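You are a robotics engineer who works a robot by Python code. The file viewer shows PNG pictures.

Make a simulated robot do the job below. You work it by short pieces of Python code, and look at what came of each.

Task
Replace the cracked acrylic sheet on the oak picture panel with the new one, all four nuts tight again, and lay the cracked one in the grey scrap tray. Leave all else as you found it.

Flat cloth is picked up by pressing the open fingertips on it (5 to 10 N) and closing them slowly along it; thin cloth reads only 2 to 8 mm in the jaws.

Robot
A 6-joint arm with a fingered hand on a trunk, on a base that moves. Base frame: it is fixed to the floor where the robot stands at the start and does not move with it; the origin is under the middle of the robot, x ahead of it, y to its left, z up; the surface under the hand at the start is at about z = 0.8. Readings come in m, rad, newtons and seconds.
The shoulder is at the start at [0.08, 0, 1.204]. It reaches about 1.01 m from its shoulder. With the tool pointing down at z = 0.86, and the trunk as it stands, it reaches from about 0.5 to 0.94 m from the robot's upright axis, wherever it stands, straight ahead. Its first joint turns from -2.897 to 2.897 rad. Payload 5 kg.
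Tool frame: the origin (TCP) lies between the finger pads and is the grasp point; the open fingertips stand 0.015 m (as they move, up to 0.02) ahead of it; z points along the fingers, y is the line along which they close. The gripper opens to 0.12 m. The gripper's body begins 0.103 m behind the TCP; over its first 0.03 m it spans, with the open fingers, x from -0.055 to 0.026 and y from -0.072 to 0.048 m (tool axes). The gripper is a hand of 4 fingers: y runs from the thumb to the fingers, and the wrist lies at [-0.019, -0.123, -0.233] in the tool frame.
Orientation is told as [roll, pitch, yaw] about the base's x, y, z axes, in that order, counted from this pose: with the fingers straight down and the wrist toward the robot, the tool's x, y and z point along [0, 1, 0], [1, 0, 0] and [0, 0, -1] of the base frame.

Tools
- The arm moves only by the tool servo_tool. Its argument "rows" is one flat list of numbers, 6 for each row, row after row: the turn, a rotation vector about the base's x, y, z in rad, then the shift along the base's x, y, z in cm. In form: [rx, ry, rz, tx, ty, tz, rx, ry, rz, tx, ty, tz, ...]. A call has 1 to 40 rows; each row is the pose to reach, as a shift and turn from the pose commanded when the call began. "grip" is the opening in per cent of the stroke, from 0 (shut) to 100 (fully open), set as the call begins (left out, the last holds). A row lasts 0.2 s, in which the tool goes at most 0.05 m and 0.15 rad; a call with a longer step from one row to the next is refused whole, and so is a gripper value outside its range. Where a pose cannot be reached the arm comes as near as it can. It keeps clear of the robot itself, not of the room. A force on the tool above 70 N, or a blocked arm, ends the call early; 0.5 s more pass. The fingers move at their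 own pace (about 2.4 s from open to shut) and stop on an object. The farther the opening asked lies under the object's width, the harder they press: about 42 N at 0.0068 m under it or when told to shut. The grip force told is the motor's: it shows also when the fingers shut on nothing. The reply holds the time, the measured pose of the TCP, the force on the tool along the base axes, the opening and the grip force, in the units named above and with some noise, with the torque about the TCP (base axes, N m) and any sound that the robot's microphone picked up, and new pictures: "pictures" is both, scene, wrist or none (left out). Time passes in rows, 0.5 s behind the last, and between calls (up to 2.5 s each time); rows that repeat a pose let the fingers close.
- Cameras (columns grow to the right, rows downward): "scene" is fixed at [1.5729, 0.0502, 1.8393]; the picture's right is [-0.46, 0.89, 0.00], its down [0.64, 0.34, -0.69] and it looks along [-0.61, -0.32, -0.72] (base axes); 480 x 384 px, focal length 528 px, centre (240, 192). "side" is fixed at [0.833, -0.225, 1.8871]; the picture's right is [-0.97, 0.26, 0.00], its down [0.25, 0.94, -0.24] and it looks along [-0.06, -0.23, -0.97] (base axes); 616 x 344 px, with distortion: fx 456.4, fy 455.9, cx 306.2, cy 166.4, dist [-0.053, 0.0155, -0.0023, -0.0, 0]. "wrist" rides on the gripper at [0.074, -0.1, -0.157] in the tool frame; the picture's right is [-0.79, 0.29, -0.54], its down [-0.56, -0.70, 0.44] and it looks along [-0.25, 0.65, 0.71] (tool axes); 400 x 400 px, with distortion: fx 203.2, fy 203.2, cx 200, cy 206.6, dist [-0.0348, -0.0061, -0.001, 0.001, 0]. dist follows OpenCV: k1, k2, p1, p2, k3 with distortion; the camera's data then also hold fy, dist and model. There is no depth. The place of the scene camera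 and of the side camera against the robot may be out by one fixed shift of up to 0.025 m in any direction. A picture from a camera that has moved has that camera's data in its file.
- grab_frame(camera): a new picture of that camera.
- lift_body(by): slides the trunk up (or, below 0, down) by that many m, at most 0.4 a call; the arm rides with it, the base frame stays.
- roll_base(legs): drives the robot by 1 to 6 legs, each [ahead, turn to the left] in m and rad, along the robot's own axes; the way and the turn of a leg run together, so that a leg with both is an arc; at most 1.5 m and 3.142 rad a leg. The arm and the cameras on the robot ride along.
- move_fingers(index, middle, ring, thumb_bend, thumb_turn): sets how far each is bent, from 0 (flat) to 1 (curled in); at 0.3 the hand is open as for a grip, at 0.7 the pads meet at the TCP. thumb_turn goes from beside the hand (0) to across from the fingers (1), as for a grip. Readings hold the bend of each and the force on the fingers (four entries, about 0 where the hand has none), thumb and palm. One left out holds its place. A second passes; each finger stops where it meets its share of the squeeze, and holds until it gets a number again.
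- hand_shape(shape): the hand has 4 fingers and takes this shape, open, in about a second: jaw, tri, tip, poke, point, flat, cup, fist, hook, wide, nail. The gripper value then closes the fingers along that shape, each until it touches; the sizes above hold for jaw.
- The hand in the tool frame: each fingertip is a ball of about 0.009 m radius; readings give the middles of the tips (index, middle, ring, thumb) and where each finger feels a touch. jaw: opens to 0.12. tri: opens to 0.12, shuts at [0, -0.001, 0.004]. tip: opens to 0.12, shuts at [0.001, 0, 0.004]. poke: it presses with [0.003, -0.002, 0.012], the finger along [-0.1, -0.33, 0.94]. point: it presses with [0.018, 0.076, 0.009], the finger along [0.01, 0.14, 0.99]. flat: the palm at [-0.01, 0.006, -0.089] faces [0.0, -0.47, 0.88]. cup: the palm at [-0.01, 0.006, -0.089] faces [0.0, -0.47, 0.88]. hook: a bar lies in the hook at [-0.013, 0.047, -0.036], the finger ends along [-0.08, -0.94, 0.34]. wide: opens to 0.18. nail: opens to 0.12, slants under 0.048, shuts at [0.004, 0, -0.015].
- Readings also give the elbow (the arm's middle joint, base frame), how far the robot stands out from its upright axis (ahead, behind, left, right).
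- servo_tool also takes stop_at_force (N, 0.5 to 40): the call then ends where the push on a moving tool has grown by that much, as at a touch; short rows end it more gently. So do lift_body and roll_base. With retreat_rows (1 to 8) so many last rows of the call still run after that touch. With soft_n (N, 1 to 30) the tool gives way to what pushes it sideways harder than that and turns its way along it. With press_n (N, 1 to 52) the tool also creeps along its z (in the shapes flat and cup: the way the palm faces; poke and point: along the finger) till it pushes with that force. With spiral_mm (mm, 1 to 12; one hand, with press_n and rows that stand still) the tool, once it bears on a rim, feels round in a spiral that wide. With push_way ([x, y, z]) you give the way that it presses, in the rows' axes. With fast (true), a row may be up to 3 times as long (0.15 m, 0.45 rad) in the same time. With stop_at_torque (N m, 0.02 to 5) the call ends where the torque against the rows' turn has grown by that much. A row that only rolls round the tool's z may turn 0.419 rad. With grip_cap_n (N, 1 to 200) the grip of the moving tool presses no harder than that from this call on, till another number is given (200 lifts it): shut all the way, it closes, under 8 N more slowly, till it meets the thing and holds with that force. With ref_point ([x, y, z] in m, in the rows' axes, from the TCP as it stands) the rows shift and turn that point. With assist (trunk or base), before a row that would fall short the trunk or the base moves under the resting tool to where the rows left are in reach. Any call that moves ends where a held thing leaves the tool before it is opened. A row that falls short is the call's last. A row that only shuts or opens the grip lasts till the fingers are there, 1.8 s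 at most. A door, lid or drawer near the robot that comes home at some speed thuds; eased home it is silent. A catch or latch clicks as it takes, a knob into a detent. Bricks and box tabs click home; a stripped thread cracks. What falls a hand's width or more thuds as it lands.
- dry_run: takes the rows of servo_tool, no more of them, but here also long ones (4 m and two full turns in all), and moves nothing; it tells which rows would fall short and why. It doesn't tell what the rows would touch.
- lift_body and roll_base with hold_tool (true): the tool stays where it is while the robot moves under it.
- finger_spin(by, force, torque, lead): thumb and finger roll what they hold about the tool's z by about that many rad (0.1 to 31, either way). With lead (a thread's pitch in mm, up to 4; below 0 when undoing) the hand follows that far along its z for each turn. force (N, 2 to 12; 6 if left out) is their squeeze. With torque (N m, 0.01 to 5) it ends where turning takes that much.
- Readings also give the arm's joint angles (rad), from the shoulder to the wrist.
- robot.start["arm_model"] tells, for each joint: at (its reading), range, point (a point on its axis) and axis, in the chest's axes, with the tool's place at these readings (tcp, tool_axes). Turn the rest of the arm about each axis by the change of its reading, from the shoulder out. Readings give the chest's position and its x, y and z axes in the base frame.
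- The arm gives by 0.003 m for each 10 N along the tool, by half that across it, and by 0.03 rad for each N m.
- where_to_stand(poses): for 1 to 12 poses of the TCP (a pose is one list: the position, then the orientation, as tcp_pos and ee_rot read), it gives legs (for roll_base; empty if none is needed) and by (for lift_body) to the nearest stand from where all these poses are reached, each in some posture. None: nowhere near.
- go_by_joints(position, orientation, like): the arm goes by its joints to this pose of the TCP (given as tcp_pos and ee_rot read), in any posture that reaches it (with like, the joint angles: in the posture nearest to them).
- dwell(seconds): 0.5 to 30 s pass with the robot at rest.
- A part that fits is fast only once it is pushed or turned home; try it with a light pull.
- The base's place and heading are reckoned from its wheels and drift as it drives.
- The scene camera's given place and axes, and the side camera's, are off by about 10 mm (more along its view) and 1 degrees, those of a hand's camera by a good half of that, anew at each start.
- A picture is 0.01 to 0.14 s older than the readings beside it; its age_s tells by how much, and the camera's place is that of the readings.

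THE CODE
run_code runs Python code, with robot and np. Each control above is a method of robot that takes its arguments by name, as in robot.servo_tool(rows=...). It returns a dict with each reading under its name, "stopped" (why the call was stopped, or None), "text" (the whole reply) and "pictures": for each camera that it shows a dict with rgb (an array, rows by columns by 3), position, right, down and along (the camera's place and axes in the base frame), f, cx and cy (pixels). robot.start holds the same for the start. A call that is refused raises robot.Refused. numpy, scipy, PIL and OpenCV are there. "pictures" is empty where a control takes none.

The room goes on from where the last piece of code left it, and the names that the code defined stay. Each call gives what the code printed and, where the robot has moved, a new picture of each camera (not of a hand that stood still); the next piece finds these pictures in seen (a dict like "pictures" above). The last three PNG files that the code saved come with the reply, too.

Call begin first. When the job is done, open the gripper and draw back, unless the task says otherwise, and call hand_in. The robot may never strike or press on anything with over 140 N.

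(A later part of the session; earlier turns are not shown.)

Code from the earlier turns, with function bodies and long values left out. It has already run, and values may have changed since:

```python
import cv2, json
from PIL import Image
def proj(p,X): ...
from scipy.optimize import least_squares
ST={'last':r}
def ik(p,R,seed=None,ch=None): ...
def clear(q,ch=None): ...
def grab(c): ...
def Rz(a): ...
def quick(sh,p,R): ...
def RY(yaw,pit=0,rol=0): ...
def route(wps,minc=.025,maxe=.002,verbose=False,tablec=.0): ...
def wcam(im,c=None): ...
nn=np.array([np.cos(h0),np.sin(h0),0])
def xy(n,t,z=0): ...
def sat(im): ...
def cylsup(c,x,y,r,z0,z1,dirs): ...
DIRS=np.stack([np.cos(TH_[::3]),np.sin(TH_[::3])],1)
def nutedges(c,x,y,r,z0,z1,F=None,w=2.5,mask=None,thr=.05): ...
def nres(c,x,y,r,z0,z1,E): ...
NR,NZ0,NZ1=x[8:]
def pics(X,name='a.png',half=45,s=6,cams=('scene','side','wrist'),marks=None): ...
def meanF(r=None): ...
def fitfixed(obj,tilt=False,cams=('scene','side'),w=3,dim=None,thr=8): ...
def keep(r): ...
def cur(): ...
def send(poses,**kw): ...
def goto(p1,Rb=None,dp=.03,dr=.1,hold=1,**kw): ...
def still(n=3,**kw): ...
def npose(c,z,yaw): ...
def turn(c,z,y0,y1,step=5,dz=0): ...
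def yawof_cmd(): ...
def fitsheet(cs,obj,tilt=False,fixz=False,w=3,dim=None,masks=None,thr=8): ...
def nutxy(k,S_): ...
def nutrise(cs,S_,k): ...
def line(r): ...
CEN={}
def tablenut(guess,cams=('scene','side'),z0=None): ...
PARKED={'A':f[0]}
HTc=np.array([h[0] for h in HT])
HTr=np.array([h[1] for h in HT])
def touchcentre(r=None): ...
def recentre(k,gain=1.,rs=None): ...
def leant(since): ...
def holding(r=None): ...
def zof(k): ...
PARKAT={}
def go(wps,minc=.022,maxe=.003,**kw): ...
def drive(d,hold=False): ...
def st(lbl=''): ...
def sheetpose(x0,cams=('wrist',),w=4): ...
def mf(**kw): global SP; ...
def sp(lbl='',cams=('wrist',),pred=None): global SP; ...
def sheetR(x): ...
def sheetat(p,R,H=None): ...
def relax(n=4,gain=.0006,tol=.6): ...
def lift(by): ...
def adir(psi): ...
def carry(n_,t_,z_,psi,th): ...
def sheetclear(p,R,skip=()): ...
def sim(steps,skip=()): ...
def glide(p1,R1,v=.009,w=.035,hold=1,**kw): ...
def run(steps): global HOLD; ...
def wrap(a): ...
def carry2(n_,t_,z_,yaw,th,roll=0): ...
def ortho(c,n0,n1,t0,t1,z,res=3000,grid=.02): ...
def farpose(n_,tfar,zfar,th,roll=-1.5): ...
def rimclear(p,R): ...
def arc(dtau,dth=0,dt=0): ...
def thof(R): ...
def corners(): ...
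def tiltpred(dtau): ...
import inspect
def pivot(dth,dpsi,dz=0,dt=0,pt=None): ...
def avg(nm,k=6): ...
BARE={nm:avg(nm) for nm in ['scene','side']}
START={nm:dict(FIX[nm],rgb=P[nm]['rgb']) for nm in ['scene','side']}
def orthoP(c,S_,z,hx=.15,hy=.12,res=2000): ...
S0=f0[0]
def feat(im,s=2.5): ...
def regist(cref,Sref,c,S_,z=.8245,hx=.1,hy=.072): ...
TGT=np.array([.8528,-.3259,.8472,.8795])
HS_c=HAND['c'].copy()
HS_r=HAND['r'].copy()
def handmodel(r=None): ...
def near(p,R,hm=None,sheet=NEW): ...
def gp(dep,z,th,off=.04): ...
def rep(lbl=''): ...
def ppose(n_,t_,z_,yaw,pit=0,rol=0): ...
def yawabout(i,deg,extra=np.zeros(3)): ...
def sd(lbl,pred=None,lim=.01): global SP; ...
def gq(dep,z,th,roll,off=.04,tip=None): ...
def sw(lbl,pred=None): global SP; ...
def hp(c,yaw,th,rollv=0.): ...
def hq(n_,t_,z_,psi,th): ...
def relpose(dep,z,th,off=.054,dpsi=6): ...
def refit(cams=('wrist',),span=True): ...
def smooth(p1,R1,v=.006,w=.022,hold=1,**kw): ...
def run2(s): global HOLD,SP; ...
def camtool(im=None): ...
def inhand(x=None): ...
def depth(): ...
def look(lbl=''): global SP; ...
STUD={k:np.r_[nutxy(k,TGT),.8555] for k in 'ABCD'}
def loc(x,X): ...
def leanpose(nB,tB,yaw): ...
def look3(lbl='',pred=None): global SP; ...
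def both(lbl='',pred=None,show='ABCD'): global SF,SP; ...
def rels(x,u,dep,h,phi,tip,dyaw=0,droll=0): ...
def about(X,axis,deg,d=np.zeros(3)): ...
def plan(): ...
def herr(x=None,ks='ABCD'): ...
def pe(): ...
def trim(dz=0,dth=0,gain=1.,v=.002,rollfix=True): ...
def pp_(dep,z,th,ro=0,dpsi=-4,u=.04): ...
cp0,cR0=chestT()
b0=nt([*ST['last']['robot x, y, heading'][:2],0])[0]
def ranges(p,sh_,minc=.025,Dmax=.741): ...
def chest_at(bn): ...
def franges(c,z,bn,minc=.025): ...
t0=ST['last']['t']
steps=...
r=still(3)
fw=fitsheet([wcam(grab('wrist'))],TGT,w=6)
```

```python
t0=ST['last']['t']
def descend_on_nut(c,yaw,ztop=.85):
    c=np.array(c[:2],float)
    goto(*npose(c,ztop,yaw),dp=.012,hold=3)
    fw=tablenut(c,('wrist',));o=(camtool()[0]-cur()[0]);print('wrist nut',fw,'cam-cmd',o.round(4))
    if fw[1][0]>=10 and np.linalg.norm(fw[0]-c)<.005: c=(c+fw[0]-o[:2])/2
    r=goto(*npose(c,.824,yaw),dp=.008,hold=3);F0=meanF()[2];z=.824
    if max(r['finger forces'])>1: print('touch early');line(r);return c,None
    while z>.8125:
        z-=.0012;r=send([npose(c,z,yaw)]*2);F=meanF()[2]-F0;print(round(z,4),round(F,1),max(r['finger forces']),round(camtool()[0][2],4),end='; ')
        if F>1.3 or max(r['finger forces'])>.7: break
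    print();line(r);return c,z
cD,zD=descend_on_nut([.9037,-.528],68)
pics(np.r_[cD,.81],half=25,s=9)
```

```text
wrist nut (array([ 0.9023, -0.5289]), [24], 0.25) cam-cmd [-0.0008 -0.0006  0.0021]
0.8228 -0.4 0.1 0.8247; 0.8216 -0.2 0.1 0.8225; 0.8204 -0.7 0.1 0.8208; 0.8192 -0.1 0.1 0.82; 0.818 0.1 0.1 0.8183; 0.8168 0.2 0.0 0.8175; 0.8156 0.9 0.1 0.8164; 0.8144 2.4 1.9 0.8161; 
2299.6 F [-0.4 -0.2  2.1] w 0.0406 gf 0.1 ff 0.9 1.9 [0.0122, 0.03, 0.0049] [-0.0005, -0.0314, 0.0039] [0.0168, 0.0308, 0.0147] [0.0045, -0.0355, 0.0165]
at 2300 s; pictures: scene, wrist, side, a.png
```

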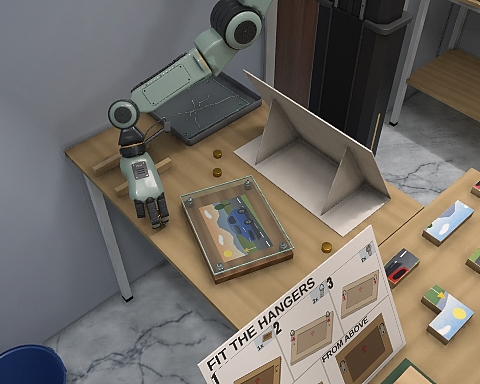

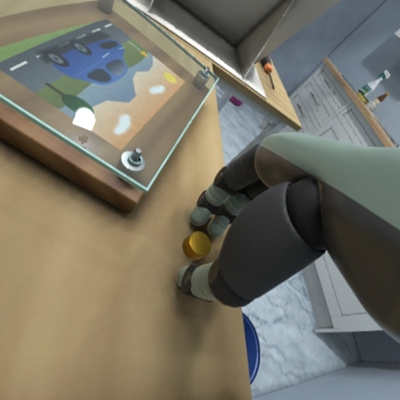

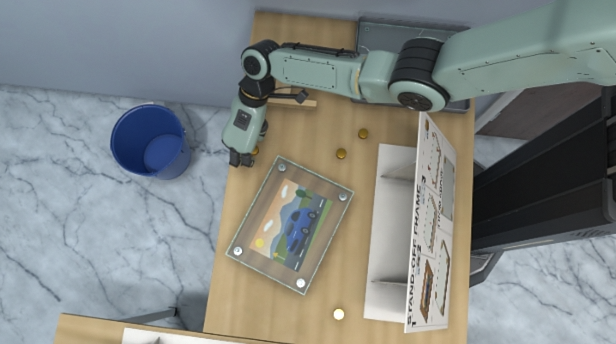

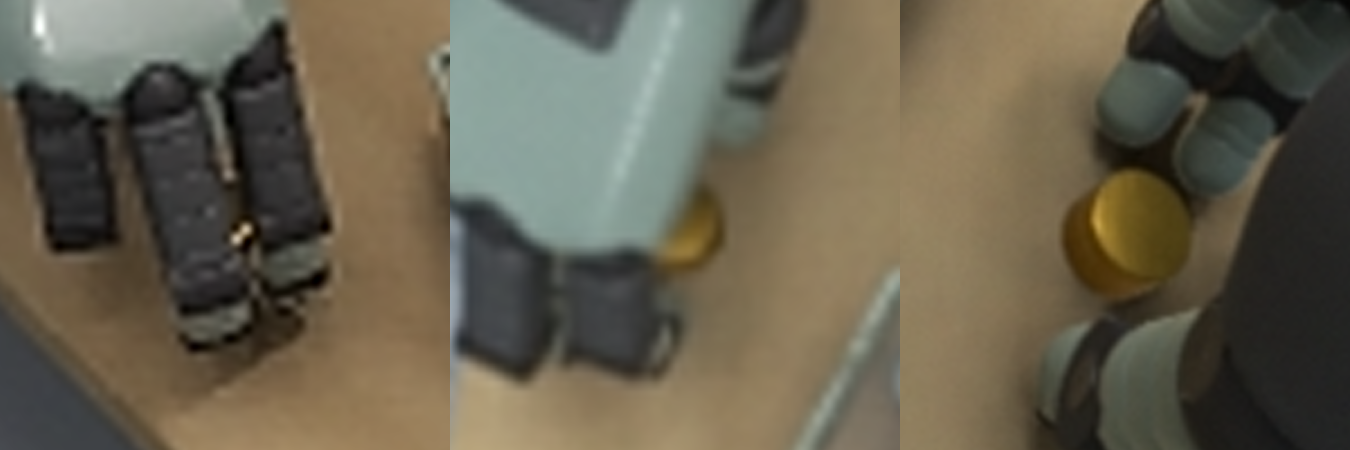

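```python
t0=ST['last']['t']
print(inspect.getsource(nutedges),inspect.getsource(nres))
def take(c,z,yaw,cap=9):
    r=send([npose(c,z,yaw)]*2);r=still(2,grip=0,grip_cap_n=cap);r=still(2);line(r);print('centre',touchcentre(r),holding(r),r['touch'])
    if not holding(r): return False
    r=goto(*npose(c,z+.025,yaw),dp=.005,hold=3);line(r);print('centre',touchcentre(r),holding(r));return holding(r)
print(take(cD,.8166,68))
pics(camtool()[0]-[0,0,.008],half=16,s=14)
```

```text
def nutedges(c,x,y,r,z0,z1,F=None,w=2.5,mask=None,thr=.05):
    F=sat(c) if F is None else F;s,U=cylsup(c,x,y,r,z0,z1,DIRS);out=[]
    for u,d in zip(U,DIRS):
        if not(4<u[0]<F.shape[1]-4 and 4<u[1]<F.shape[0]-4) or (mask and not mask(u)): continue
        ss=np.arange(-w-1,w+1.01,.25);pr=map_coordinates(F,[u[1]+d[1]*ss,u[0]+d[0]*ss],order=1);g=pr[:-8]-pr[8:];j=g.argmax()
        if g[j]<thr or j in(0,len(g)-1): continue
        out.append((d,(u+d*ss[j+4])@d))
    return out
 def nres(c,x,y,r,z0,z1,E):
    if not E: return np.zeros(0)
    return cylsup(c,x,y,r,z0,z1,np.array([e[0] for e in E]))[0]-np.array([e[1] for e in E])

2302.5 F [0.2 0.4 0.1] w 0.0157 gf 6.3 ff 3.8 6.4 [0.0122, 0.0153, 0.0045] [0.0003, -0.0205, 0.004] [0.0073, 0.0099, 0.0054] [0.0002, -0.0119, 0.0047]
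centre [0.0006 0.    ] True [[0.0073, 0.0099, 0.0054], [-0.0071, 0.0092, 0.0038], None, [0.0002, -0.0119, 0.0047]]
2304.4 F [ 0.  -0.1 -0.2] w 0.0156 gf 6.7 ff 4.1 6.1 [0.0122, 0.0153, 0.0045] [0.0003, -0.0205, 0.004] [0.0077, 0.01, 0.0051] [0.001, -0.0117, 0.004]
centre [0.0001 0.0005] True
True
at 2304 s; pictures: scene, wrist, side, a.png
```

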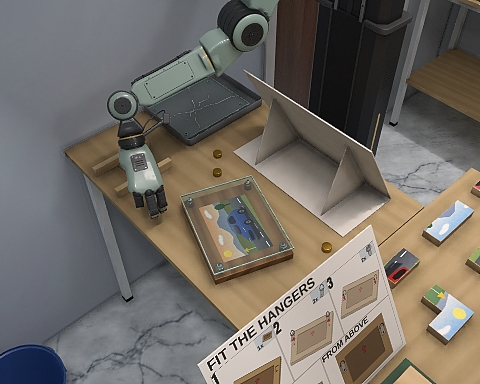

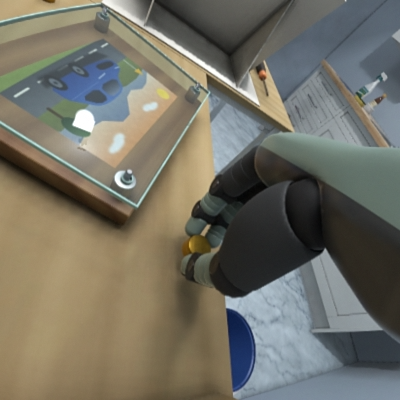

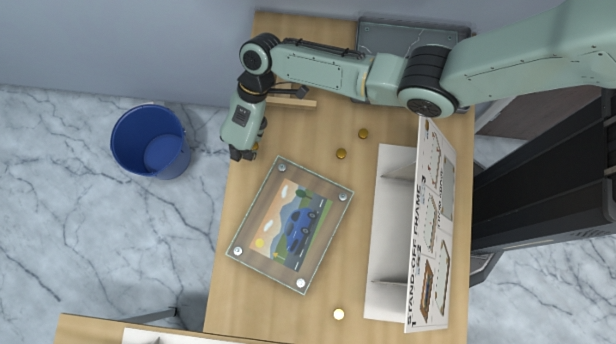

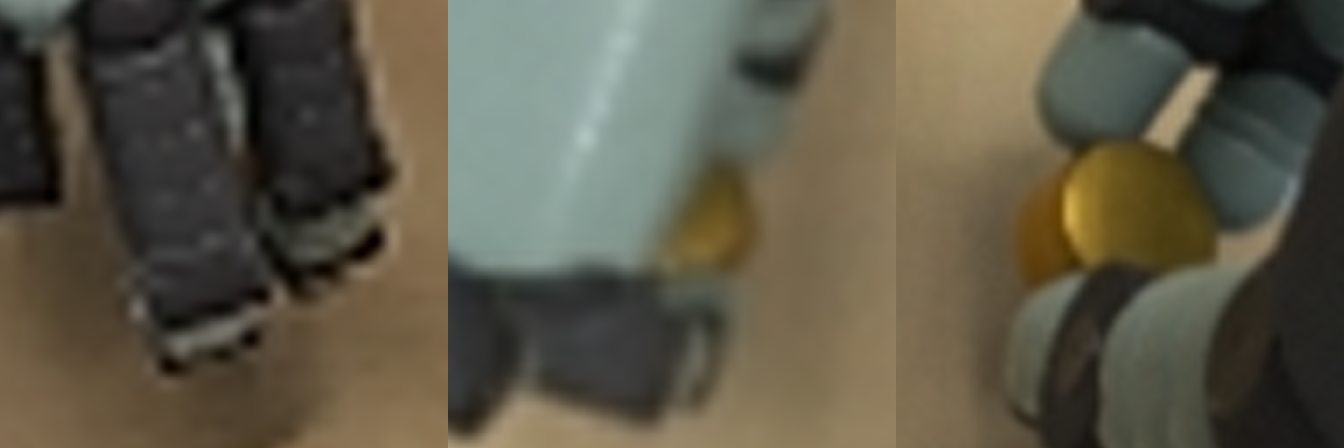

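```python
t0=ST['last']['t']
PO=np.array([0,.0005,0])
go([npose(cD,.89,68),npose((cD+STUD['A'][:2])/2,.89,92),npose(STUD['A'],.89,125),npose(STUD['A'],.877,160)],minc=.025,dp=.012,dr=.08)
def nutinhand(zb=.0165):
    # silhouette fit of the held nut in the wrist picture, against non-finger background only
    im=grab('wrist');c=wcam(im);p,R=camtool(im);x=(p+R@[0,0,.01])[:2];zb_=p[2]-zb;F=sat(c)
    for it in range(4):
        E=nutedges(c,*x,NR,zb_+.002,zb_+.0125,F=F,w=3 if it<2 else 1.5,thr=.1)
        s=least_squares(lambda x:nres(c,*x,NR,zb_+.002,zb_+.0125,E),x,loss='cauchy',f_scale=.3);x=s.x
    return x,(R.T@(np.r_[x,p[2]]-p)).round(4),len(E),round(float(np.median(abs(s.fun))),2)
def aim(k,n=3):
    rs=[ST['last']]+[keep(robot.dwell(seconds=.5)) for i in range(n-1)];tc=np.mean([t for t in map(touchcentre,rs) if t is not None],0)
    im=grab('wrist');p,R=camtool(im);fw=fitsheet([wcam(im)],SEAT,w=5);Sw=fw[0];sw_=nutxy(k,Sw+[*(TGT[:2]-SEAT[:2]),0,TGT[3]-SEAT[3]])
    nut=(p+R@np.r_[tc,.0165])[:2]
    print('touchc',tc.round(4),'nut',nut.round(4),'stud fixed',STUD[k][:2].round(4),'stud wrist',sw_.round(4),'sheet z',Sw[2].round(4),fw[1:],'cam-cmd',(p-cur()[0]).round(4),'tilt',np.degrees(R[:2,2]).round(2),'z',p[2].round(4))
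    return nut,sw_
SEAT=fitfixed(TGT)[0];print(SEAT)
print(aim('A'),nutinhand())
pics(STUD['A']+[0,0,.005],half=16,s=14)
```

```text
route True {'card': (0.036, 'fore'), 'card2': (0.36, 'hand'), 'table': (0.049, 'hand'), 'wall': (0.228, 'wrist')}
[ 0.8532 -0.3268  0.8471  0.8778]
touchc [-0.0002  0.0003] nut [ 0.8453 -0.4631] stud fixed [ 0.8442 -0.4618] stud wrist [ 0.8476 -0.461 ] sheet z 0.847 ([106], 0.06) cam-cmd [ 0.0009 -0.0013  0.0013] tilt [-0.13 -0.16] z 0.8783
(array([ 0.8453, -0.4631]), array([ 0.8476, -0.461 ])) (array([ 0.8483, -0.4635]), array([-0.0018, -0.0022, -0.    ]), 14, 0.21)
at 2313 s; pictures: scene, wrist, side, a.png
```

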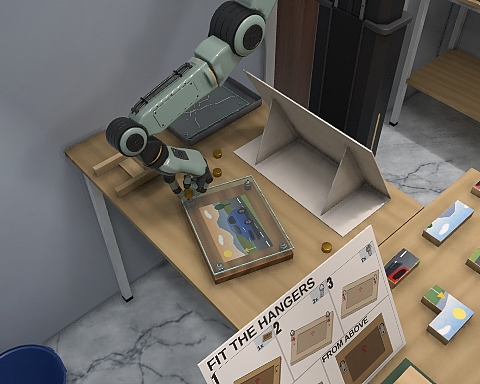

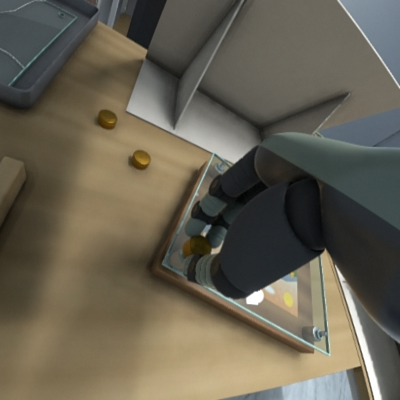

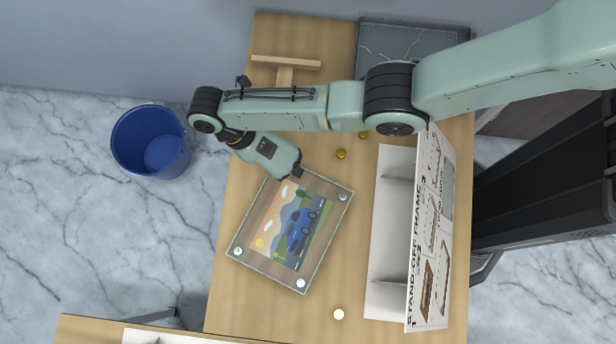

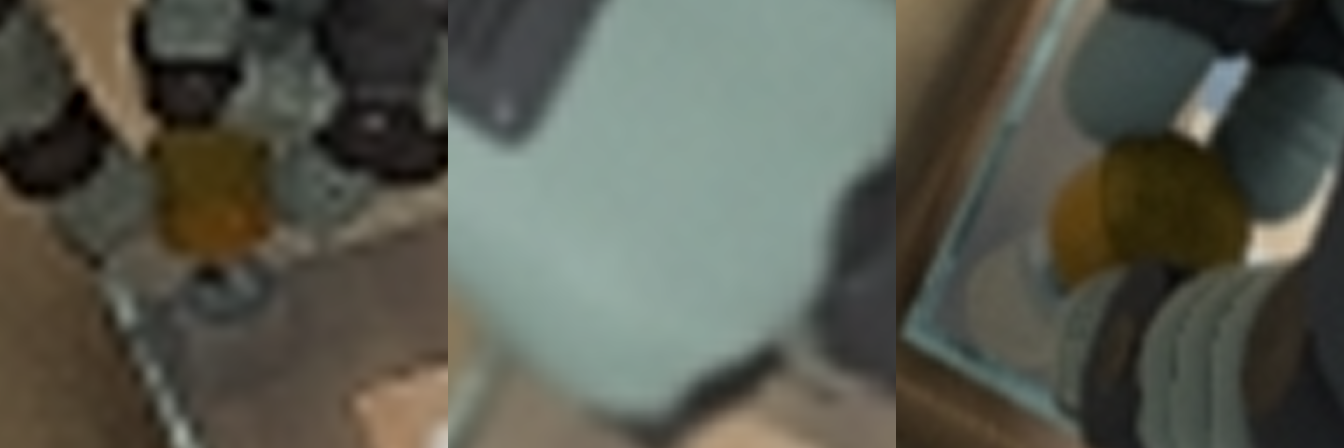

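```python
def wristfixed(im=None):
    # wrist camera, shifted so that it sees the seated sheet where the fixed cameras do
    im=im or grab('wrist');c=wcam(im);f=fitsheet([c],SEAT,w=5);Sw=f[0];Rm=Rz(SEAT[3]-Sw[3]);d=dict(c)
    d['position']=Rm@(c['position']-Sw[:3])+SEAT[:3]
    for k in ('right','down','along'): d[k]=Rm@c[k]
    p,R=camtool(im);return d,Rm@(p-Sw[:3])+SEAT[:3],Rm@R,f
def nut3d(x0,cams=('scene','wrist'),draw=None,fixz=False):
    cs=[wristfixed()[0] if n=='wrist' else avg(n,4) for n in cams];Fs=[sat(c) for c in cs];x=np.array(x0,float)
    for it in range(5):
        E=[nutedges(c,*x[:2],NR,x[2]+.0029,x[2]+.0123,F=F,w=3 if it<2 else 1.5,thr=.1) for c,F in zip(cs,Fs)]
        s=least_squares(lambda x:np.r_[np.concatenate([nres(c,*x[:2],NR,x[2]+.0029,x[2]+.0123,e) for c,e in zip(cs,E)]),(x[2]-x0[2])*(1e4 if fixz else 100)],x,loss='cauchy',f_scale=.3);x=s.x
    if draw:
        tl=[]
        for c in cs:
            u=proj(c,x+[0,0,.005])[0];h=14 if c['rgb'].shape[0]!=400 else 30;sc=480/(2*h);A=np.array([[sc,0,(h-u[0])*sc],[0,sc,(h-u[1])*sc]]);t=cv2.warpAffine(np.ascontiguousarray(c['rgb']),A,(480,480),flags=cv2.INTER_CUBIC)
            for m in cylsup(c,*x[:2],NR,x[2]+.0029,x[2]+.0123,DIRS)[1]: cv2.circle(t,tuple(int(round(a)) for a in A@np.r_[m,1]),2,(255,0,0),-1)
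            for z in (.8432,.8555):
                for m in proj(c,np.r_[STUD[draw][:2],z]): cv2.circle(t,tuple(int(round(a)) for a in A@np.r_[m,1]),2,(0,255,0),-1)
            tl.append(t)
        Image.fromarray(np.hstack(tl)).save('a.png')
    return x,[len(e) for e in E],round(float(np.median(abs(s.fun))),2)
d,pw,Rw,f=wristfixed();print(pw,f)
print(nut3d(np.r_[pw[:2],pw[2]-.0165],draw='A'),STUD['A'])
```

```text
[ 0.8421 -0.4643  0.8784] (array([ 0.8561, -0.3259,  0.847 ,  0.8811]), [106], 0.06)
(array([ 0.8449, -0.4647,  0.8623]), [23, 14], 0.37) [ 0.8442 -0.4618  0.8555]
at 2313 s; pictures: a.png
```

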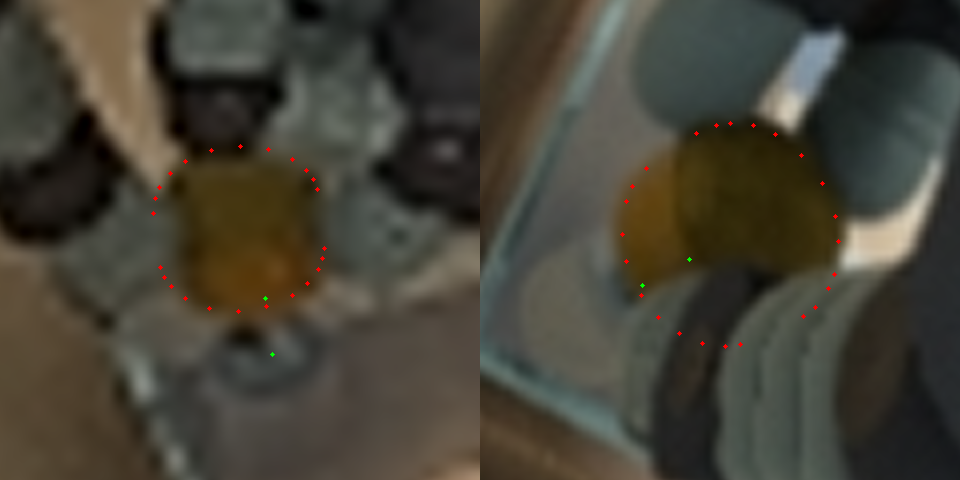

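```python
t0=ST['last']['t']
CEN['A']=STUD['A'][:2]+[.0008,.0025]
def lower(k,yaw,z0,zmin,Fmax=2.0,step=.0008):
    r=send([npose(CEN[k],z0,yaw)]*4);F0=meanF().copy();z=z0
    while z>zmin:
        z-=step;r=send([npose(CEN[k],z,yaw)]*3);F=meanF()-F0;d,pw,Rw,f=wristfixed();tc=touchcentre(r)
        print('z %.4f'%z,'F',F.round(1),'tool-stud',((pw-STUD[k])*1e3).round(1),'ff',r['finger forces'][:2],r['finger forces'][4],'tc',None if tc is None else (tc*1e3).round(1),'tz',[t[2] for t in (r.get('touch') or []) if t])
        if F[2]>Fmax or np.linalg.norm(F[:2])>2.5 or not holding(r): break
    return z
zA=lower('A',160,.874,.8645)
print(nut3d(np.r_[STUD['A'][:2],wristfixed()[1][2]-.0165],draw='A'))
```

```text
z 0.8732 F [-0.2 -0.7  0.3] tool-stud [-0.8 -0.6 19.8] ff [3.8, 2.4] 5.9 tc [-0.   0.3] tz [0.005, 0.0036, 0.0038]
z 0.8724 F [ 0.4 -0.4  0.1] tool-stud [-1.8 -0.1 17.8] ff [3.9, 2.3] 6.1 tc [-0.2 -0. ] tz [0.0055, 0.0036, 0.0037]
z 0.8716 F [ 0.1 -0.2 -0.2] tool-stud [-1.5 -0.2 17.7] ff [3.9, 2.3] 6.1 tc [-0.1 -0. ] tz [0.0052, 0.0038, 0.0047]
z 0.8708 F [-0.4 -0.3 -0.3] tool-stud [-1.4 -0.3 16.8] ff [5.2, 2.6] 7.3 tc [-0.6 -0.2] tz [0.0061, 0.0041, 0.0037]
z 0.8700 F [-0.1 -0.3  0.1] tool-stud [-1.3 -0.4 16.5] ff [5.8, 3.6] 8.5 tc [ 1.  -0.1] tz [0.0048, 0.0045, 0.0039]
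z 0.8692 F [-0.4 -0.1  0.3] tool-stud [-1.7  0.5 14.6] ff [5.7, 3.5] 8.6 tc [ 0.4 -0.3] tz [0.0048, 0.0042, 0.0041]
z 0.8684 F [-0.3 -0.2  0.4] tool-stud [-1.4  0.5 13.6] ff [5.6, 3.5] 8.6 tc [-0.3  0.2] tz [0.0045, 0.0037, 0.0036]
z 0.8676 F [-0.3  0.2 -0.3] tool-stud [-1.3 -0.3 12.7] ff [5.7, 3.4] 8.2 tc [-0.1 -0.1] tz [0.0049, 0.0033, 0.0039]
z 0.8668 F [-0.5  0.3  0.1] tool-stud [-1.6 -0.1 11.9] ff [6.1, 3.6] 8.0 tc [0.5 0.2] tz [0.0058, 0.0048, 0.0025]
z 0.8660 F [-0.3  0.3  0.3] tool-stud [-1.5 -0.  11.9] ff [6.2, 5.1] 8.4 tc [-1.6  0.9] tz [0.0048, 0.005, 0.0024]
z 0.8652 F [-1.  -0.1  2.9] tool-stud [-1.5 -0.3 11.6] ff [6.5, 4.1] 8.3 tc [-1.2  0.8] tz [0.0054, 0.005, 0.0037]
(array([ 0.8449, -0.4621,  0.8494]), [24, 12], 0.53)
at 2323 s; pictures: scene, wrist, side, a.png
```

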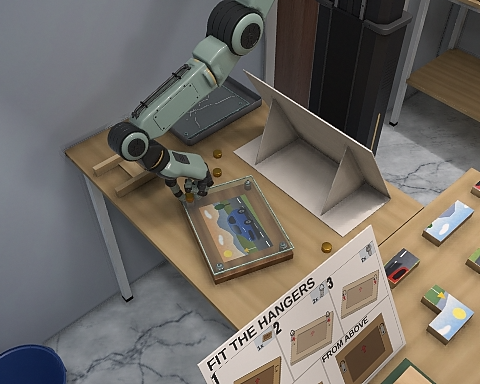

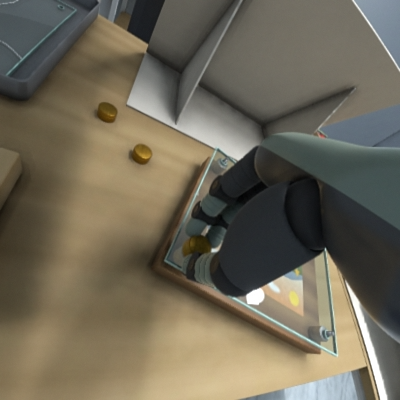

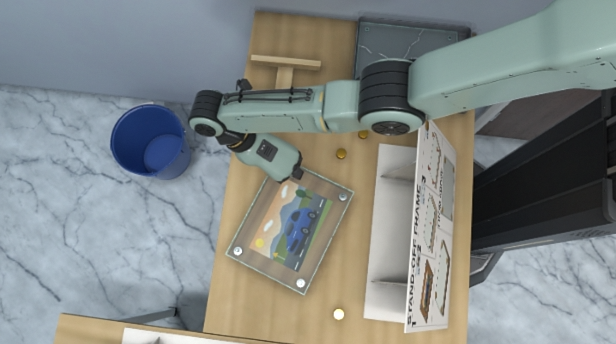

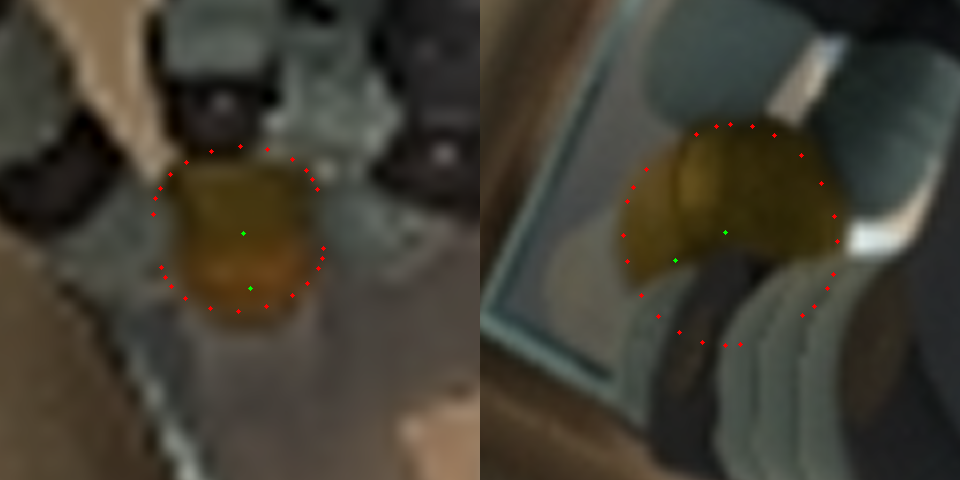

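```python
t0=ST['last']['t']
def stat(lbl,k):
    r=ST['last'];pw=wristfixed()[1];tc=touchcentre(r)
    print(lbl,r['t'],'F',meanF().round(1),'T',r['wrist_torque'],'tool-stud',((pw-STUD[k])*1e3).round(1),'ff',r['finger forces'][:2],r['finger forces'][4],'tc',None if tc is None else (tc*1e3).round(1),'tz',[t[2] for t in (r.get('touch') or []) if t])
print(route([npose(CEN['A'],zA,y) for y in (140,120,106)]))
z=zA
for y0,y1 in [(160,142),(142,124),(124,106)]:
    r=send(turn(CEN['A'],z,y0,y1,4,dz=-.00005)+[npose(CEN['A'],z,y1)]*2,stop_at_torque=.2);stat(y1,'A')
    if r['stopped'] or leant(t0): break
else:
    for dz in [.0015,.003,.0042]:
        r=send([npose(CEN['A'],z+dz,y1)]*4);stat(('pull',dz),'A')
        if meanF()[2]<-2: break
```

```text
(True, {'card': (0.034, 'fore'), 'card2': (0.358, 'hand'), 'table': (0.048, 'tip'), 'wall': (0.282, 'wrist')}, array([ 0.1286,  0.3509,  0.    ,  1.0647,  0.5829, -1.698 , -2.0134]))
142 2324.6 F [-1.8 -1.4  2.1] T [0.03, 0.04, 0.05] tool-stud [-1.3  0.7 10.7] ff [7.8, 3.5] 8.9 tc [0.1 0.2] tz [0.005, 0.0044, 0.0034]
124 2326.5 F [-1.5 -1.3  3. ] T [-0.01, 0.0, -0.01] tool-stud [ 14.5 -30.3  35.2] ff [6.1, 4.4] 10.0 tc [-0.8 -0.2] tz [0.0048, 0.0036, 0.0029]
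106 2327.9 F [ 2.3 -0.3 -1.8] T [0.02, 0.0, 0.03] tool-stud [-2.3  2.3  9.3] ff [5.9, 5.0] 7.8 tc [-1.3 -0.4] tz [0.0047, 0.0054, 0.0031]
('pull', 0.0015) 2328.8 F [ 1.   0.3 -1.8] T [0.01, -0.01, 0.05] tool-stud [-1.9  2.  10.1] ff [6.2, 4.4] 7.9 tc [-0.8 -0.5] tz [0.0041, 0.0039, 0.0021]
('pull', 0.003) 2329.7 F [ 1.3  1.1 -4.5] T [0.05, -0.01, 0.01] tool-stud [-1.8  1.7 10.5] ff [6.1, 4.8] 7.6 tc [-0.5  0.1] tz [0.0046, 0.0041, 0.003]
at 2330 s; pictures: scene, wrist, side
```

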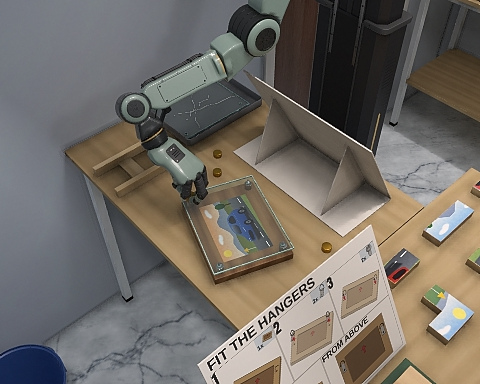

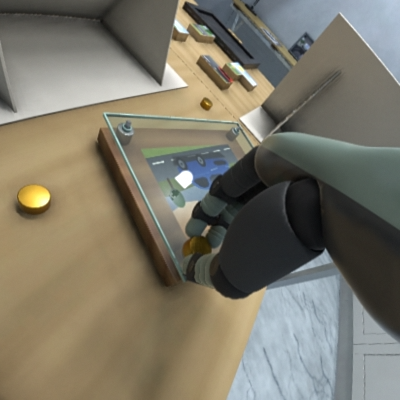

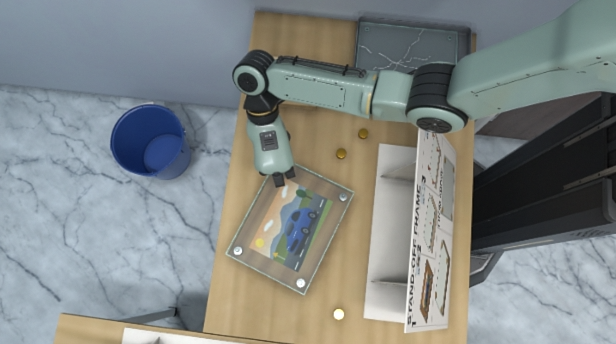

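```python
t0=ST['last']['t']
send([npose(CEN['A'],.8642,106)]*2);still(2,grip=31)
goto(*npose(CEN['A'],.892,115),dp=.008,hold=2)
print(nut3d(np.r_[STUD['A'][:2],.849],cams=('scene','wrist'),draw='A'),STUD['A'],nutrise([avg('scene',4)],TGT,'A'),fitfixed(SEAT))
```

```text
(array([ 0.844 , -0.4624,  0.8484]), [24, 0], 0.36) [ 0.8442 -0.4618  0.8555] 1.74 (array([ 0.8528, -0.3268,  0.8471,  0.8744]), [138, 145], 0.07)
at 2333 s; pictures: scene, wrist, side, a.png
```

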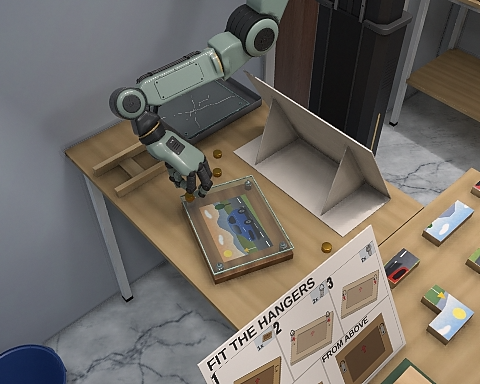

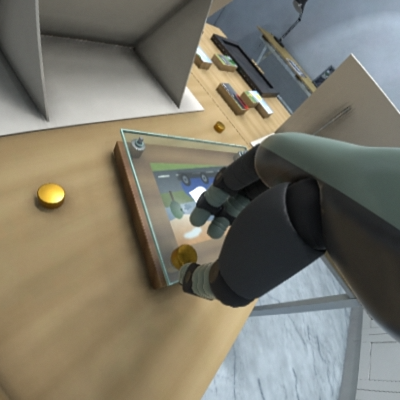

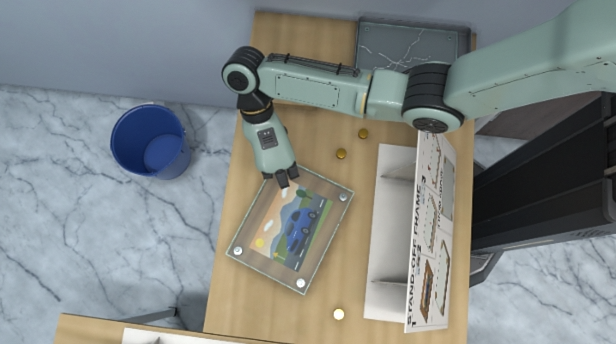

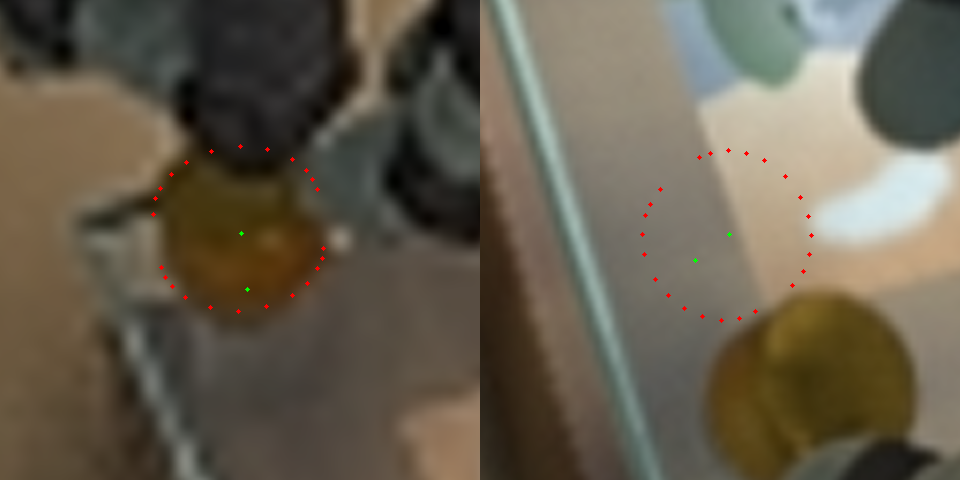

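```python
TIG={'A':54}
def screw(k,y0,y1,nmax,z=.8636,op=30,cap=9,tq=.11,verbose=True):
    tstart=ST['last']['t']
    for i in range(nmax):
        c=CEN[k];yn=yawof_cmd();yn+=360*round((y0-yn)/360)
        r=send([npose(c,z,yn)]*2+(turn(c,z,yn,y0,8) if abs(yn-y0)>.5 else [])+[npose(c,z,y0)]*1,grip=op)
        r1=still(1,grip=0,grip_cap_n=cap)
        if not holding(r1): print('bad grip');line(r1);return None
        F1=np.array(r1['ft_force'])
        r=send(turn(c,z,y0,y1,6),stop_at_torque=tq);ye=yawof_cmd();ye+=360*round((y1-ye)/360);TIG[k]=TIG.get(k,0)+abs(ye-y0)
        tc1,tc2=touchcentre(r1),touchcentre(r)
        if verbose or r['stopped']: print(round(TIG[k]),'F',F1,r['ft_force'],'Tz',r1['wrist_torque'][2],r['wrist_torque'][2],'ff',r['finger forces'][:2],r['finger forces'][4],'tc',None if tc1 is None else (tc1*1e3).round(1),None if tc2 is None else (tc2*1e3).round(1),'tz',[t[2] for t in (r.get('touch') or []) if t],c.round(4))
        if leant(tstart): return None
        if r['stopped'] or r['wrist_torque'][2]>tq+.02: return True
        recentre(k,.4,[r1,r])
    still(2,grip=op);return False
goto(*npose(CEN['A'],.8636,115),dp=.005,hold=2);line(ST['last'])
print(screw('A',162,106,8))
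```

```text
2334.9 F [ 0.2  0.1 -0.4] w 0.0392 gf 0.1 ff 0.1 0.0 [0.012, 0.0272, 0.0052] [0.0004, -0.0291, 0.0027] None None
110 F [ 0.3  0.2 -0.1] [2.0, 1.9, 0.4] Tz -0.01 0.03 ff [4.3, 5.7] 6.2 tc [-0.8 -1.5] [-0.6 -0.7] tz [0.0039, 0.0042, 0.0043] [ 0.845  -0.4593]
166 F [-0.2 -1.2  0.3] [-3.0, 2.2, 0.0] Tz 0.01 0.01 ff [4.5, 4.7] 6.1 tc [-1.4  1.1] [0.1 2.1] tz [0.0042, 0.0043, 0.0036] [ 0.8453 -0.46  ]
222 F [-1.3  2.  -0.2] [-2.0, 2.2, -0.5] Tz -0.01 0.02 ff [5.0, 4.9] 6.2 tc [-1.5  0.5] [-1.4  1.3] tz [0.0047, 0.0066, 0.0027] [ 0.8455 -0.4596]
278 F [ 0.4 -0.2 -0.8] [0.0, -2.2, -0.6] Tz 0.02 0.02 ff [6.2, 3.4] 9.7 tc [1.8 1.3] [1.2 0.8] tz [0.005, 0.005, 0.0041] [ 0.8461 -0.4594]
334 F [-1.4  0.3 -0.1] [1.6, 2.1, -0.4] Tz 0.01 0.04 ff [5.7, 4.6] 7.0 tc [ 1.1 -2.4] [-0.3 -1.3] tz [0.0047, 0.0038, 0.0039] [ 0.8455 -0.4592]
390 F [-0.1  2.   0.2] [0.2, 1.0, -0.4] Tz 0.05 0.01 ff [2.6, 3.4] 4.2 tc [-1.3 -0.2] [-1.1 -0.3] tz [0.0041, 0.0049, 0.0026] [ 0.8453 -0.4601]
446 F [-1.6  2.   0.4] [-3.1, -0.4, -0.2] Tz -0.02 0.04 ff [4.3, 2.0] 5.3 tc [-0.6  2.1] [-0.   0.8] tz [0.0059, 0.0045, 0.0031] [ 0.8458 -0.4605]
502 F [-0.1 -0.3 -0.1] [-0.9, -1.2, -0.3] Tz -0.02 0.03 ff [4.9, 3.1] 7.2 tc [1.8 2.5] [1.2 1. ] tz [0.006, 0.0037, 0.0032] [ 0.8459 -0.4601]
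False
at 2387 s; pictures: scene, wrist, side
```

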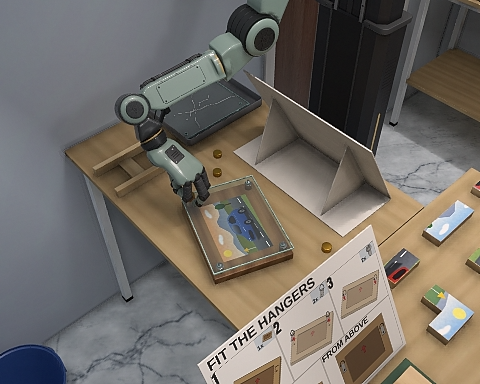

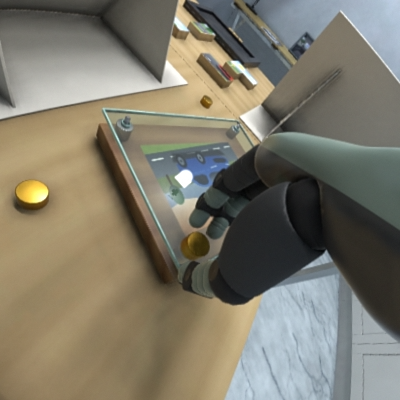

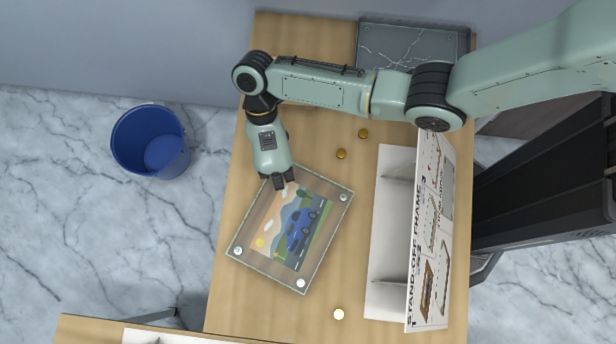

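```python
res=screw('A',162,106,22);print(res,fitfixed(SEAT))
```

```text
558 F [-1.  -0.4  0.6] [0.6, -0.9, -0.4] Tz -0.02 0.02 ff [6.3, 3.9] 9.4 tc [ 0.8 -0.5] [-0.1 -1.3] tz [0.0052, 0.0041, 0.0028] [ 0.8454 -0.4595]
614 F [ 0.5 -0.1  0.3] [0.4, 0.5, 0.0] Tz -0.01 -0.03 ff [3.8, 2.2] 4.8 tc [0.  0.7] [-0.1  0.7] tz [0.0052, 0.0051, 0.0041] [ 0.8452 -0.4601]
670 F [-1.4  0.8  0.2] [0.7, 0.4, 0.5] Tz -0.05 0.02 ff [5.9, 4.7] 8.2 tc [-1.1  0.3] [-0.   0.4] tz [0.0055, 0.0049, 0.0034] [ 0.8452 -0.46  ]
726 F [-1.2  1.1 -0.3] [1.5, 1.3, 0.8] Tz 0.01 0.0 ff [3.0, 4.9] 4.7 tc [-1.1 -0.2] [0.1 0.2] tz [0.0053, 0.0048, 0.0035] [ 0.8454 -0.4601]
782 F [-1.   0.6  0. ] [-0.3, 1.1, 0.6] Tz -0.03 0.04 ff [2.8, 4.7] 5.5 tc [-0.8 -0.3] [-0.4 -0.2] tz [0.0055, 0.005, 0.0033] [ 0.8456 -0.4603]
838 F [-1.8  1.8 -0.2] [-0.8, 1.5, -0.3] Tz 0.0 0.03 ff [3.9, 3.5] 3.6 tc [-1.4  1.5] [-0.7  1.9] tz [0.0052, 0.0053, 0.0032] [ 0.8458 -0.4606]
894 F [-1.6  1.2 -0.7] [0.4, 1.0, -0.2] Tz -0.05 0.01 ff [5.5, 3.3] 7.5 tc [0.8 0.7] [ 1.  -0.3] tz [0.0053, 0.0057, 0.0028] [ 0.8463 -0.4601]
950 F [1.  0.5 0.5] [-0.7, -4.2, -0.1] Tz -0.01 0.03 ff [3.5, 3.6] 9.3 tc [0.5 2.5] [-0.3  1.5] tz [0.0051, 0.0041, 0.0031] [ 0.8459 -0.4602]
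1006 F [ 0.5  0.  -0.4] [0.6, -5.0, 1.0] Tz -0.01 0.04 ff [5.5, 1.7] 10.3 tc [2.6 1.5] [1.7 1.7] tz [0.0041, 0.0042, 0.0031] [ 0.8459 -0.4596]
1062 F [ 1.2 -1.8  0.5] [2.5, 1.1, -0.1] Tz -0.01 0.02 ff [5.5, 5.2] 8.4 tc [ 0.2 -1.5] [-0.5 -0.8] tz [0.0047, 0.0051, 0.0028] [ 0.8451 -0.4591]
1118 F [-0.5  1.5 -0.6] [0.9, 0.1, 0.0] Tz -0.01 0.02 ff [4.2, 4.3] 7.9 tc [-0.5 -1.3] [-0.7 -0.7] tz [0.0043, 0.006, 0.0029] [ 0.8451 -0.4598]
1174 F [-0.3  0.9  0.2] [-3.6, 1.7, 0.1] Tz 0.0 0.04 ff [5.1, 4.3] 7.1 tc [-0.6  0.7] [0.  1.7] tz [0.0048, 0.005, 0.0041] [ 0.8453 -0.4604]
1230 F [-2.   1.6  0. ] [-1.0, 0.2, -0.5] Tz -0.06 0.03 ff [4.0, 3.0] 5.5 tc [-0.4  1.9] [-0.2  1.5] tz [0.0055, 0.0055, 0.0029] [ 0.8454 -0.4601]
1286 F [-1.   2.2  0.1] [0.0, -0.6, 0.3] Tz -0.01 0.03 ff [6.2, 3.1] 9.0 tc [1.8 1.1] [1.5 0.4] tz [0.006, 0.0038, 0.003] [ 0.8456 -0.4596]
1342 F [-1.1  1.3  0.4] [3.5, -1.1, 0.0] Tz -0.01 0.03 ff [4.1, 4.9] 7.7 tc [-0.2 -0.7] [ 0.1 -0.5] tz [0.0038, 0.0044, 0.0038] [ 0.845  -0.4595]
1398 F [-0.6  0.7 -0.3] [1.6, 1.1, 0.5] Tz -0.01 0.01 ff [4.2, 5.2] 6.1 tc [0.2 1.1] [0.4 0.1] tz [0.0054, 0.0059, 0.0042] [ 0.8449 -0.4599]
1454 F [ 0.1 -0.1 -0.4] [-0.1, -3.4, 0.0] Tz -0.01 0.07 ff [4.2, 2.5] 9.0 tc [0.1 1. ] [0.4 1.1] tz [0.0048, 0.0037, 0.0029] [ 0.8448 -0.4599]
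1510 F [-1.2  0.2 -1.2] [-0.9, 0.7, 1.1] Tz -0.02 0.02 ff [5.2, 1.9] 5.6 tc [0.7 1.4] [1.1 0.8] tz [0.0049, 0.0041, 0.0042] [ 0.8448 -0.4597]
1566 F [-0.4  0.8  0.5] [-0.3, 0.1, -1.1] Tz 0.01 0.05 ff [6.0, 5.5] 8.2 tc [-0.2  0.7] [0.  0.4] tz [0.0056, 0.0069, 0.0052] [ 0.8444 -0.4594]
  >> 2514.7 stopped in row 10: the torque grew by the amount asked; the commanded pose is now the measured one
STOPPED stopped in row 10: the torque grew by the amount asked; the commanded pose is now the measured one
1619 F [-0.4 -1.2  0.1] [-0.2, -0.2, 0.2] Tz 0.02 0.13 ff [7.4, 5.5] 8.6 tc [-1.1  0.1] [-0.7 -0. ] tz [0.004, 0.0043, 0.0038] [ 0.8445 -0.4594]
True (array([ 0.8525, -0.3269,  0.847 ,  0.8727]), [140, 148], 0.06)
at 2515 s; pictures: scene, wrist, side
```

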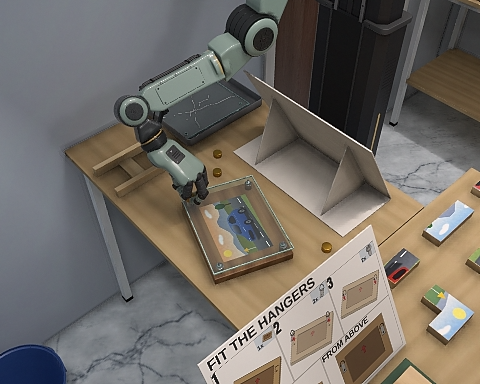

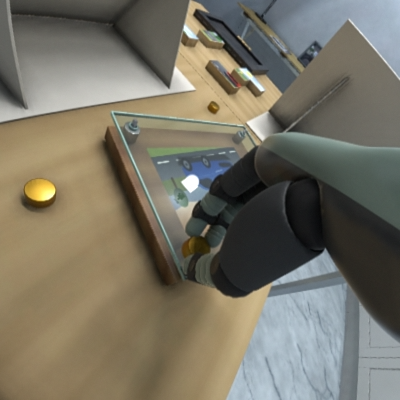

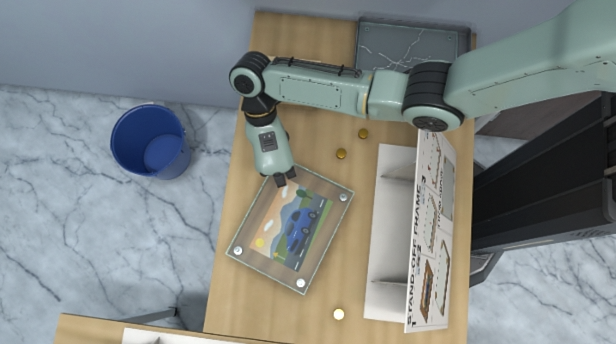

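```python
def mtq(n=4):
    rs=[ST['last']]+[keep(robot.dwell(seconds=.5)) for i in range(n-1)];return np.mean([r['wrist_torque'][2] for r in rs]),np.mean([meanF(r) for r in rs],0)
def snug(k,y0,y1,target,z=.8634,cap=16,step=4,op=30,regrip=True):
    tstart=ST['last']['t'];c=CEN[k]
    if regrip:
        yn=yawof_cmd();yn+=360*round((y0-yn)/360)
        send([npose(c,z,yn)]*2+(turn(c,z,yn,y0,8) if abs(yn-y0)>.5 else [])+[npose(c,z,y0)]*2,grip=op)
        r=still(3,grip=0,grip_cap_n=cap)
        if not holding(r): print('bad grip');line(r);return None
    T0,F=mtq();S0_=fitfixed(SEAT)[0];y=y0;print('start T %.3f'%T0,F.round(1),ST['last']['finger forces'][:5])
    while y-step>=y1:
        r=send(turn(c,z,y,y-step,2),stop_at_torque=.2);y-=step;T,F=mtq(3);S_=fitfixed(S0_)[0];r=ST['last']
        print('turned %d'%(y0-y),'T %.3f'%T,F.round(1),'ff',r['finger forces'][:2],r['finger forces'][4],'tips',r['fingertips'][0][:2],r['fingertips'][3][:2],'panel %.2f deg'%np.degrees(S_[3]-S0_[3]))
        if T>target or abs(S_[3]-S0_[3])>.02 or leant(tstart): break
    return y,T
print(snug('A',150,112,.22))
```

```text
start T 0.033 [-0.4  0.1  0.2] [7.6, 7.6, 0.0, 0.0, 13.7]
turned 4 T 0.040 [-1.3 -0.1 -0.4] ff [8.3, 7.5] 13.9 tips [0.0116, 0.0161] [0.0001, -0.0186] panel -0.00 deg
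turned 8 T 0.093 [-0.5 -2.7  0. ] ff [7.8, 6.7] 14.4 tips [0.011, 0.0154] [-0.0001, -0.0188] panel -0.00 deg
turned 12 T 0.133 [ 0.6 -3.1 -0.3] ff [7.6, 7.1] 14.9 tips [0.011, 0.0154] [0.0006, -0.0189] panel -0.01 deg
turned 16 T 0.137 [ 1.  -4.6  0.2] ff [7.5, 5.7] 15.1 tips [0.011, 0.0154] [0.0009, -0.0179] panel -0.01 deg
turned 20 T 0.133 [ 1.2 -4.5 -1.2] ff [7.6, 5.5] 14.6 tips [0.0112, 0.0142] [0.0009, -0.0179] panel -0.01 deg
turned 24 T 0.130 [-0.5 -5.7  3. ] ff [7.7, 4.7] 15.7 tips [0.0119, 0.0144] [0.0009, -0.0179] panel -0.01 deg
turned 28 T 0.157 [-0.6 -7.2  2. ] ff [8.1, 4.8] 16.0 tips [0.0117, 0.0137] [-0.0005, -0.0197] panel -0.01 deg
turned 32 T 0.193 [ 0.7 -6.5  3.1] ff [8.4, 6.0] 17.2 tips [0.0118, 0.0139] [0.0002, -0.0187] panel -0.02 deg
turned 36 T 0.170 [-1.7 -8.1  3.4] ff [7.5, 7.2] 16.7 tips [0.0107, 0.0122] [0.0033, -0.02] panel -0.01 deg
(114, np.float64(0.17))
at 2535 s; pictures: scene, wrist, side
```

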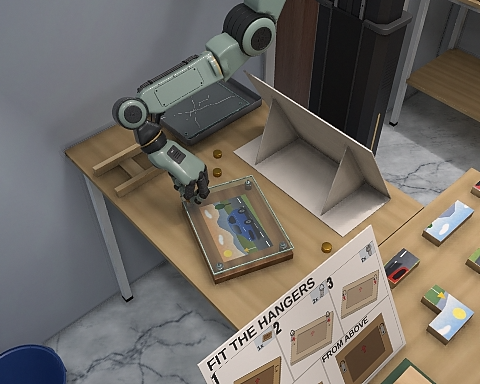

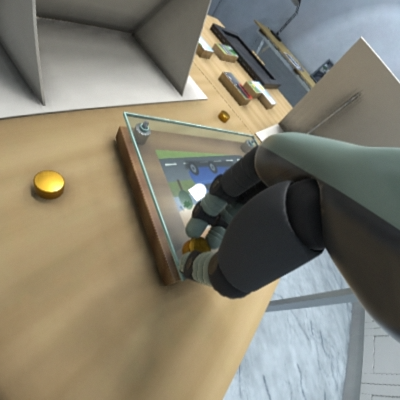

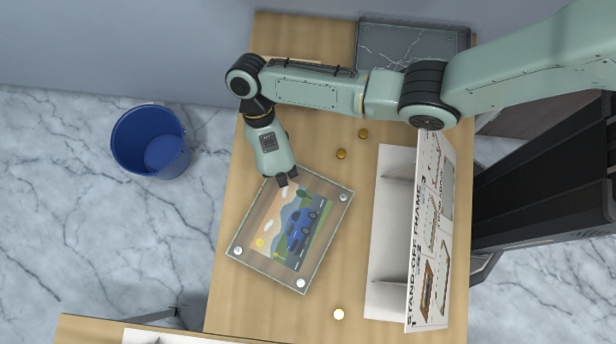

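```python
t0=ST['last']['t']
still(2,grip=33);goto(*npose(CEN['A'],.90,118),dp=.008,hold=1)
wps=[npose(STUD['A'][:2]*.5+STUD['C'][:2]*.5+nn[:2]*.01,.905,135),npose(STUD['C'],.90,150),npose(PARKED['C'],.885,157)]
go(wps,minc=.025,dp=.02)
SEAT=fitfixed(SEAT)[0];print(SEAT)
def panelpose():
    o=[regist(BARE[nm],TGT0,avg(nm,3),TGT)[0] for nm in ['scene','side']];print('panel',o[0].round(4),o[1].round(4));return o
TGT0=np.array([.8528,-.3259,.8472,.8795]);o=panelpose()
print('rise A',nutrise([avg('scene',4)],o[0],'A'),'start',[nutrise([START['scene']],S0,k) for k in 'ABCD'])
print(tablenut(PARKED['C'],('scene',)),tablenut(PARKED['C'],('wrist',)),PARKED['C'],PARKAT['C'],camtool()[0]-cur()[0],ST['last']['joint angles'])
```

```text
route True {'card': (0.031, 'hand'), 'card2': (0.064, 'hand'), 'table': (0.068, 'hand'), 'wall': (0.309, 'cam')}
[ 0.8527 -0.3269  0.847   0.8723]
panel [ 0.8522 -0.326   0.8472  0.875 ] [ 0.8521 -0.3259  0.8472  0.8743]
rise A -1.21 start [np.float64(-0.86), np.float64(-0.84), np.float64(-2.1), np.float64(-2.07)]
(array([ 0.7955, -0.1023]), [24], 0.13) (array([ 0.7959, -0.1042]), [24], 0.28) [ 0.7952 -0.1024] (array([ 0.7996, -0.1059]), 0.8144000000000001, 122) [-0.0019  0.003  -0.0032] [-0.712, 0.368, 0.0, 1.084, 0.581, -1.754, -2.023]
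at 2546 s; pictures: scene, wrist, side
```

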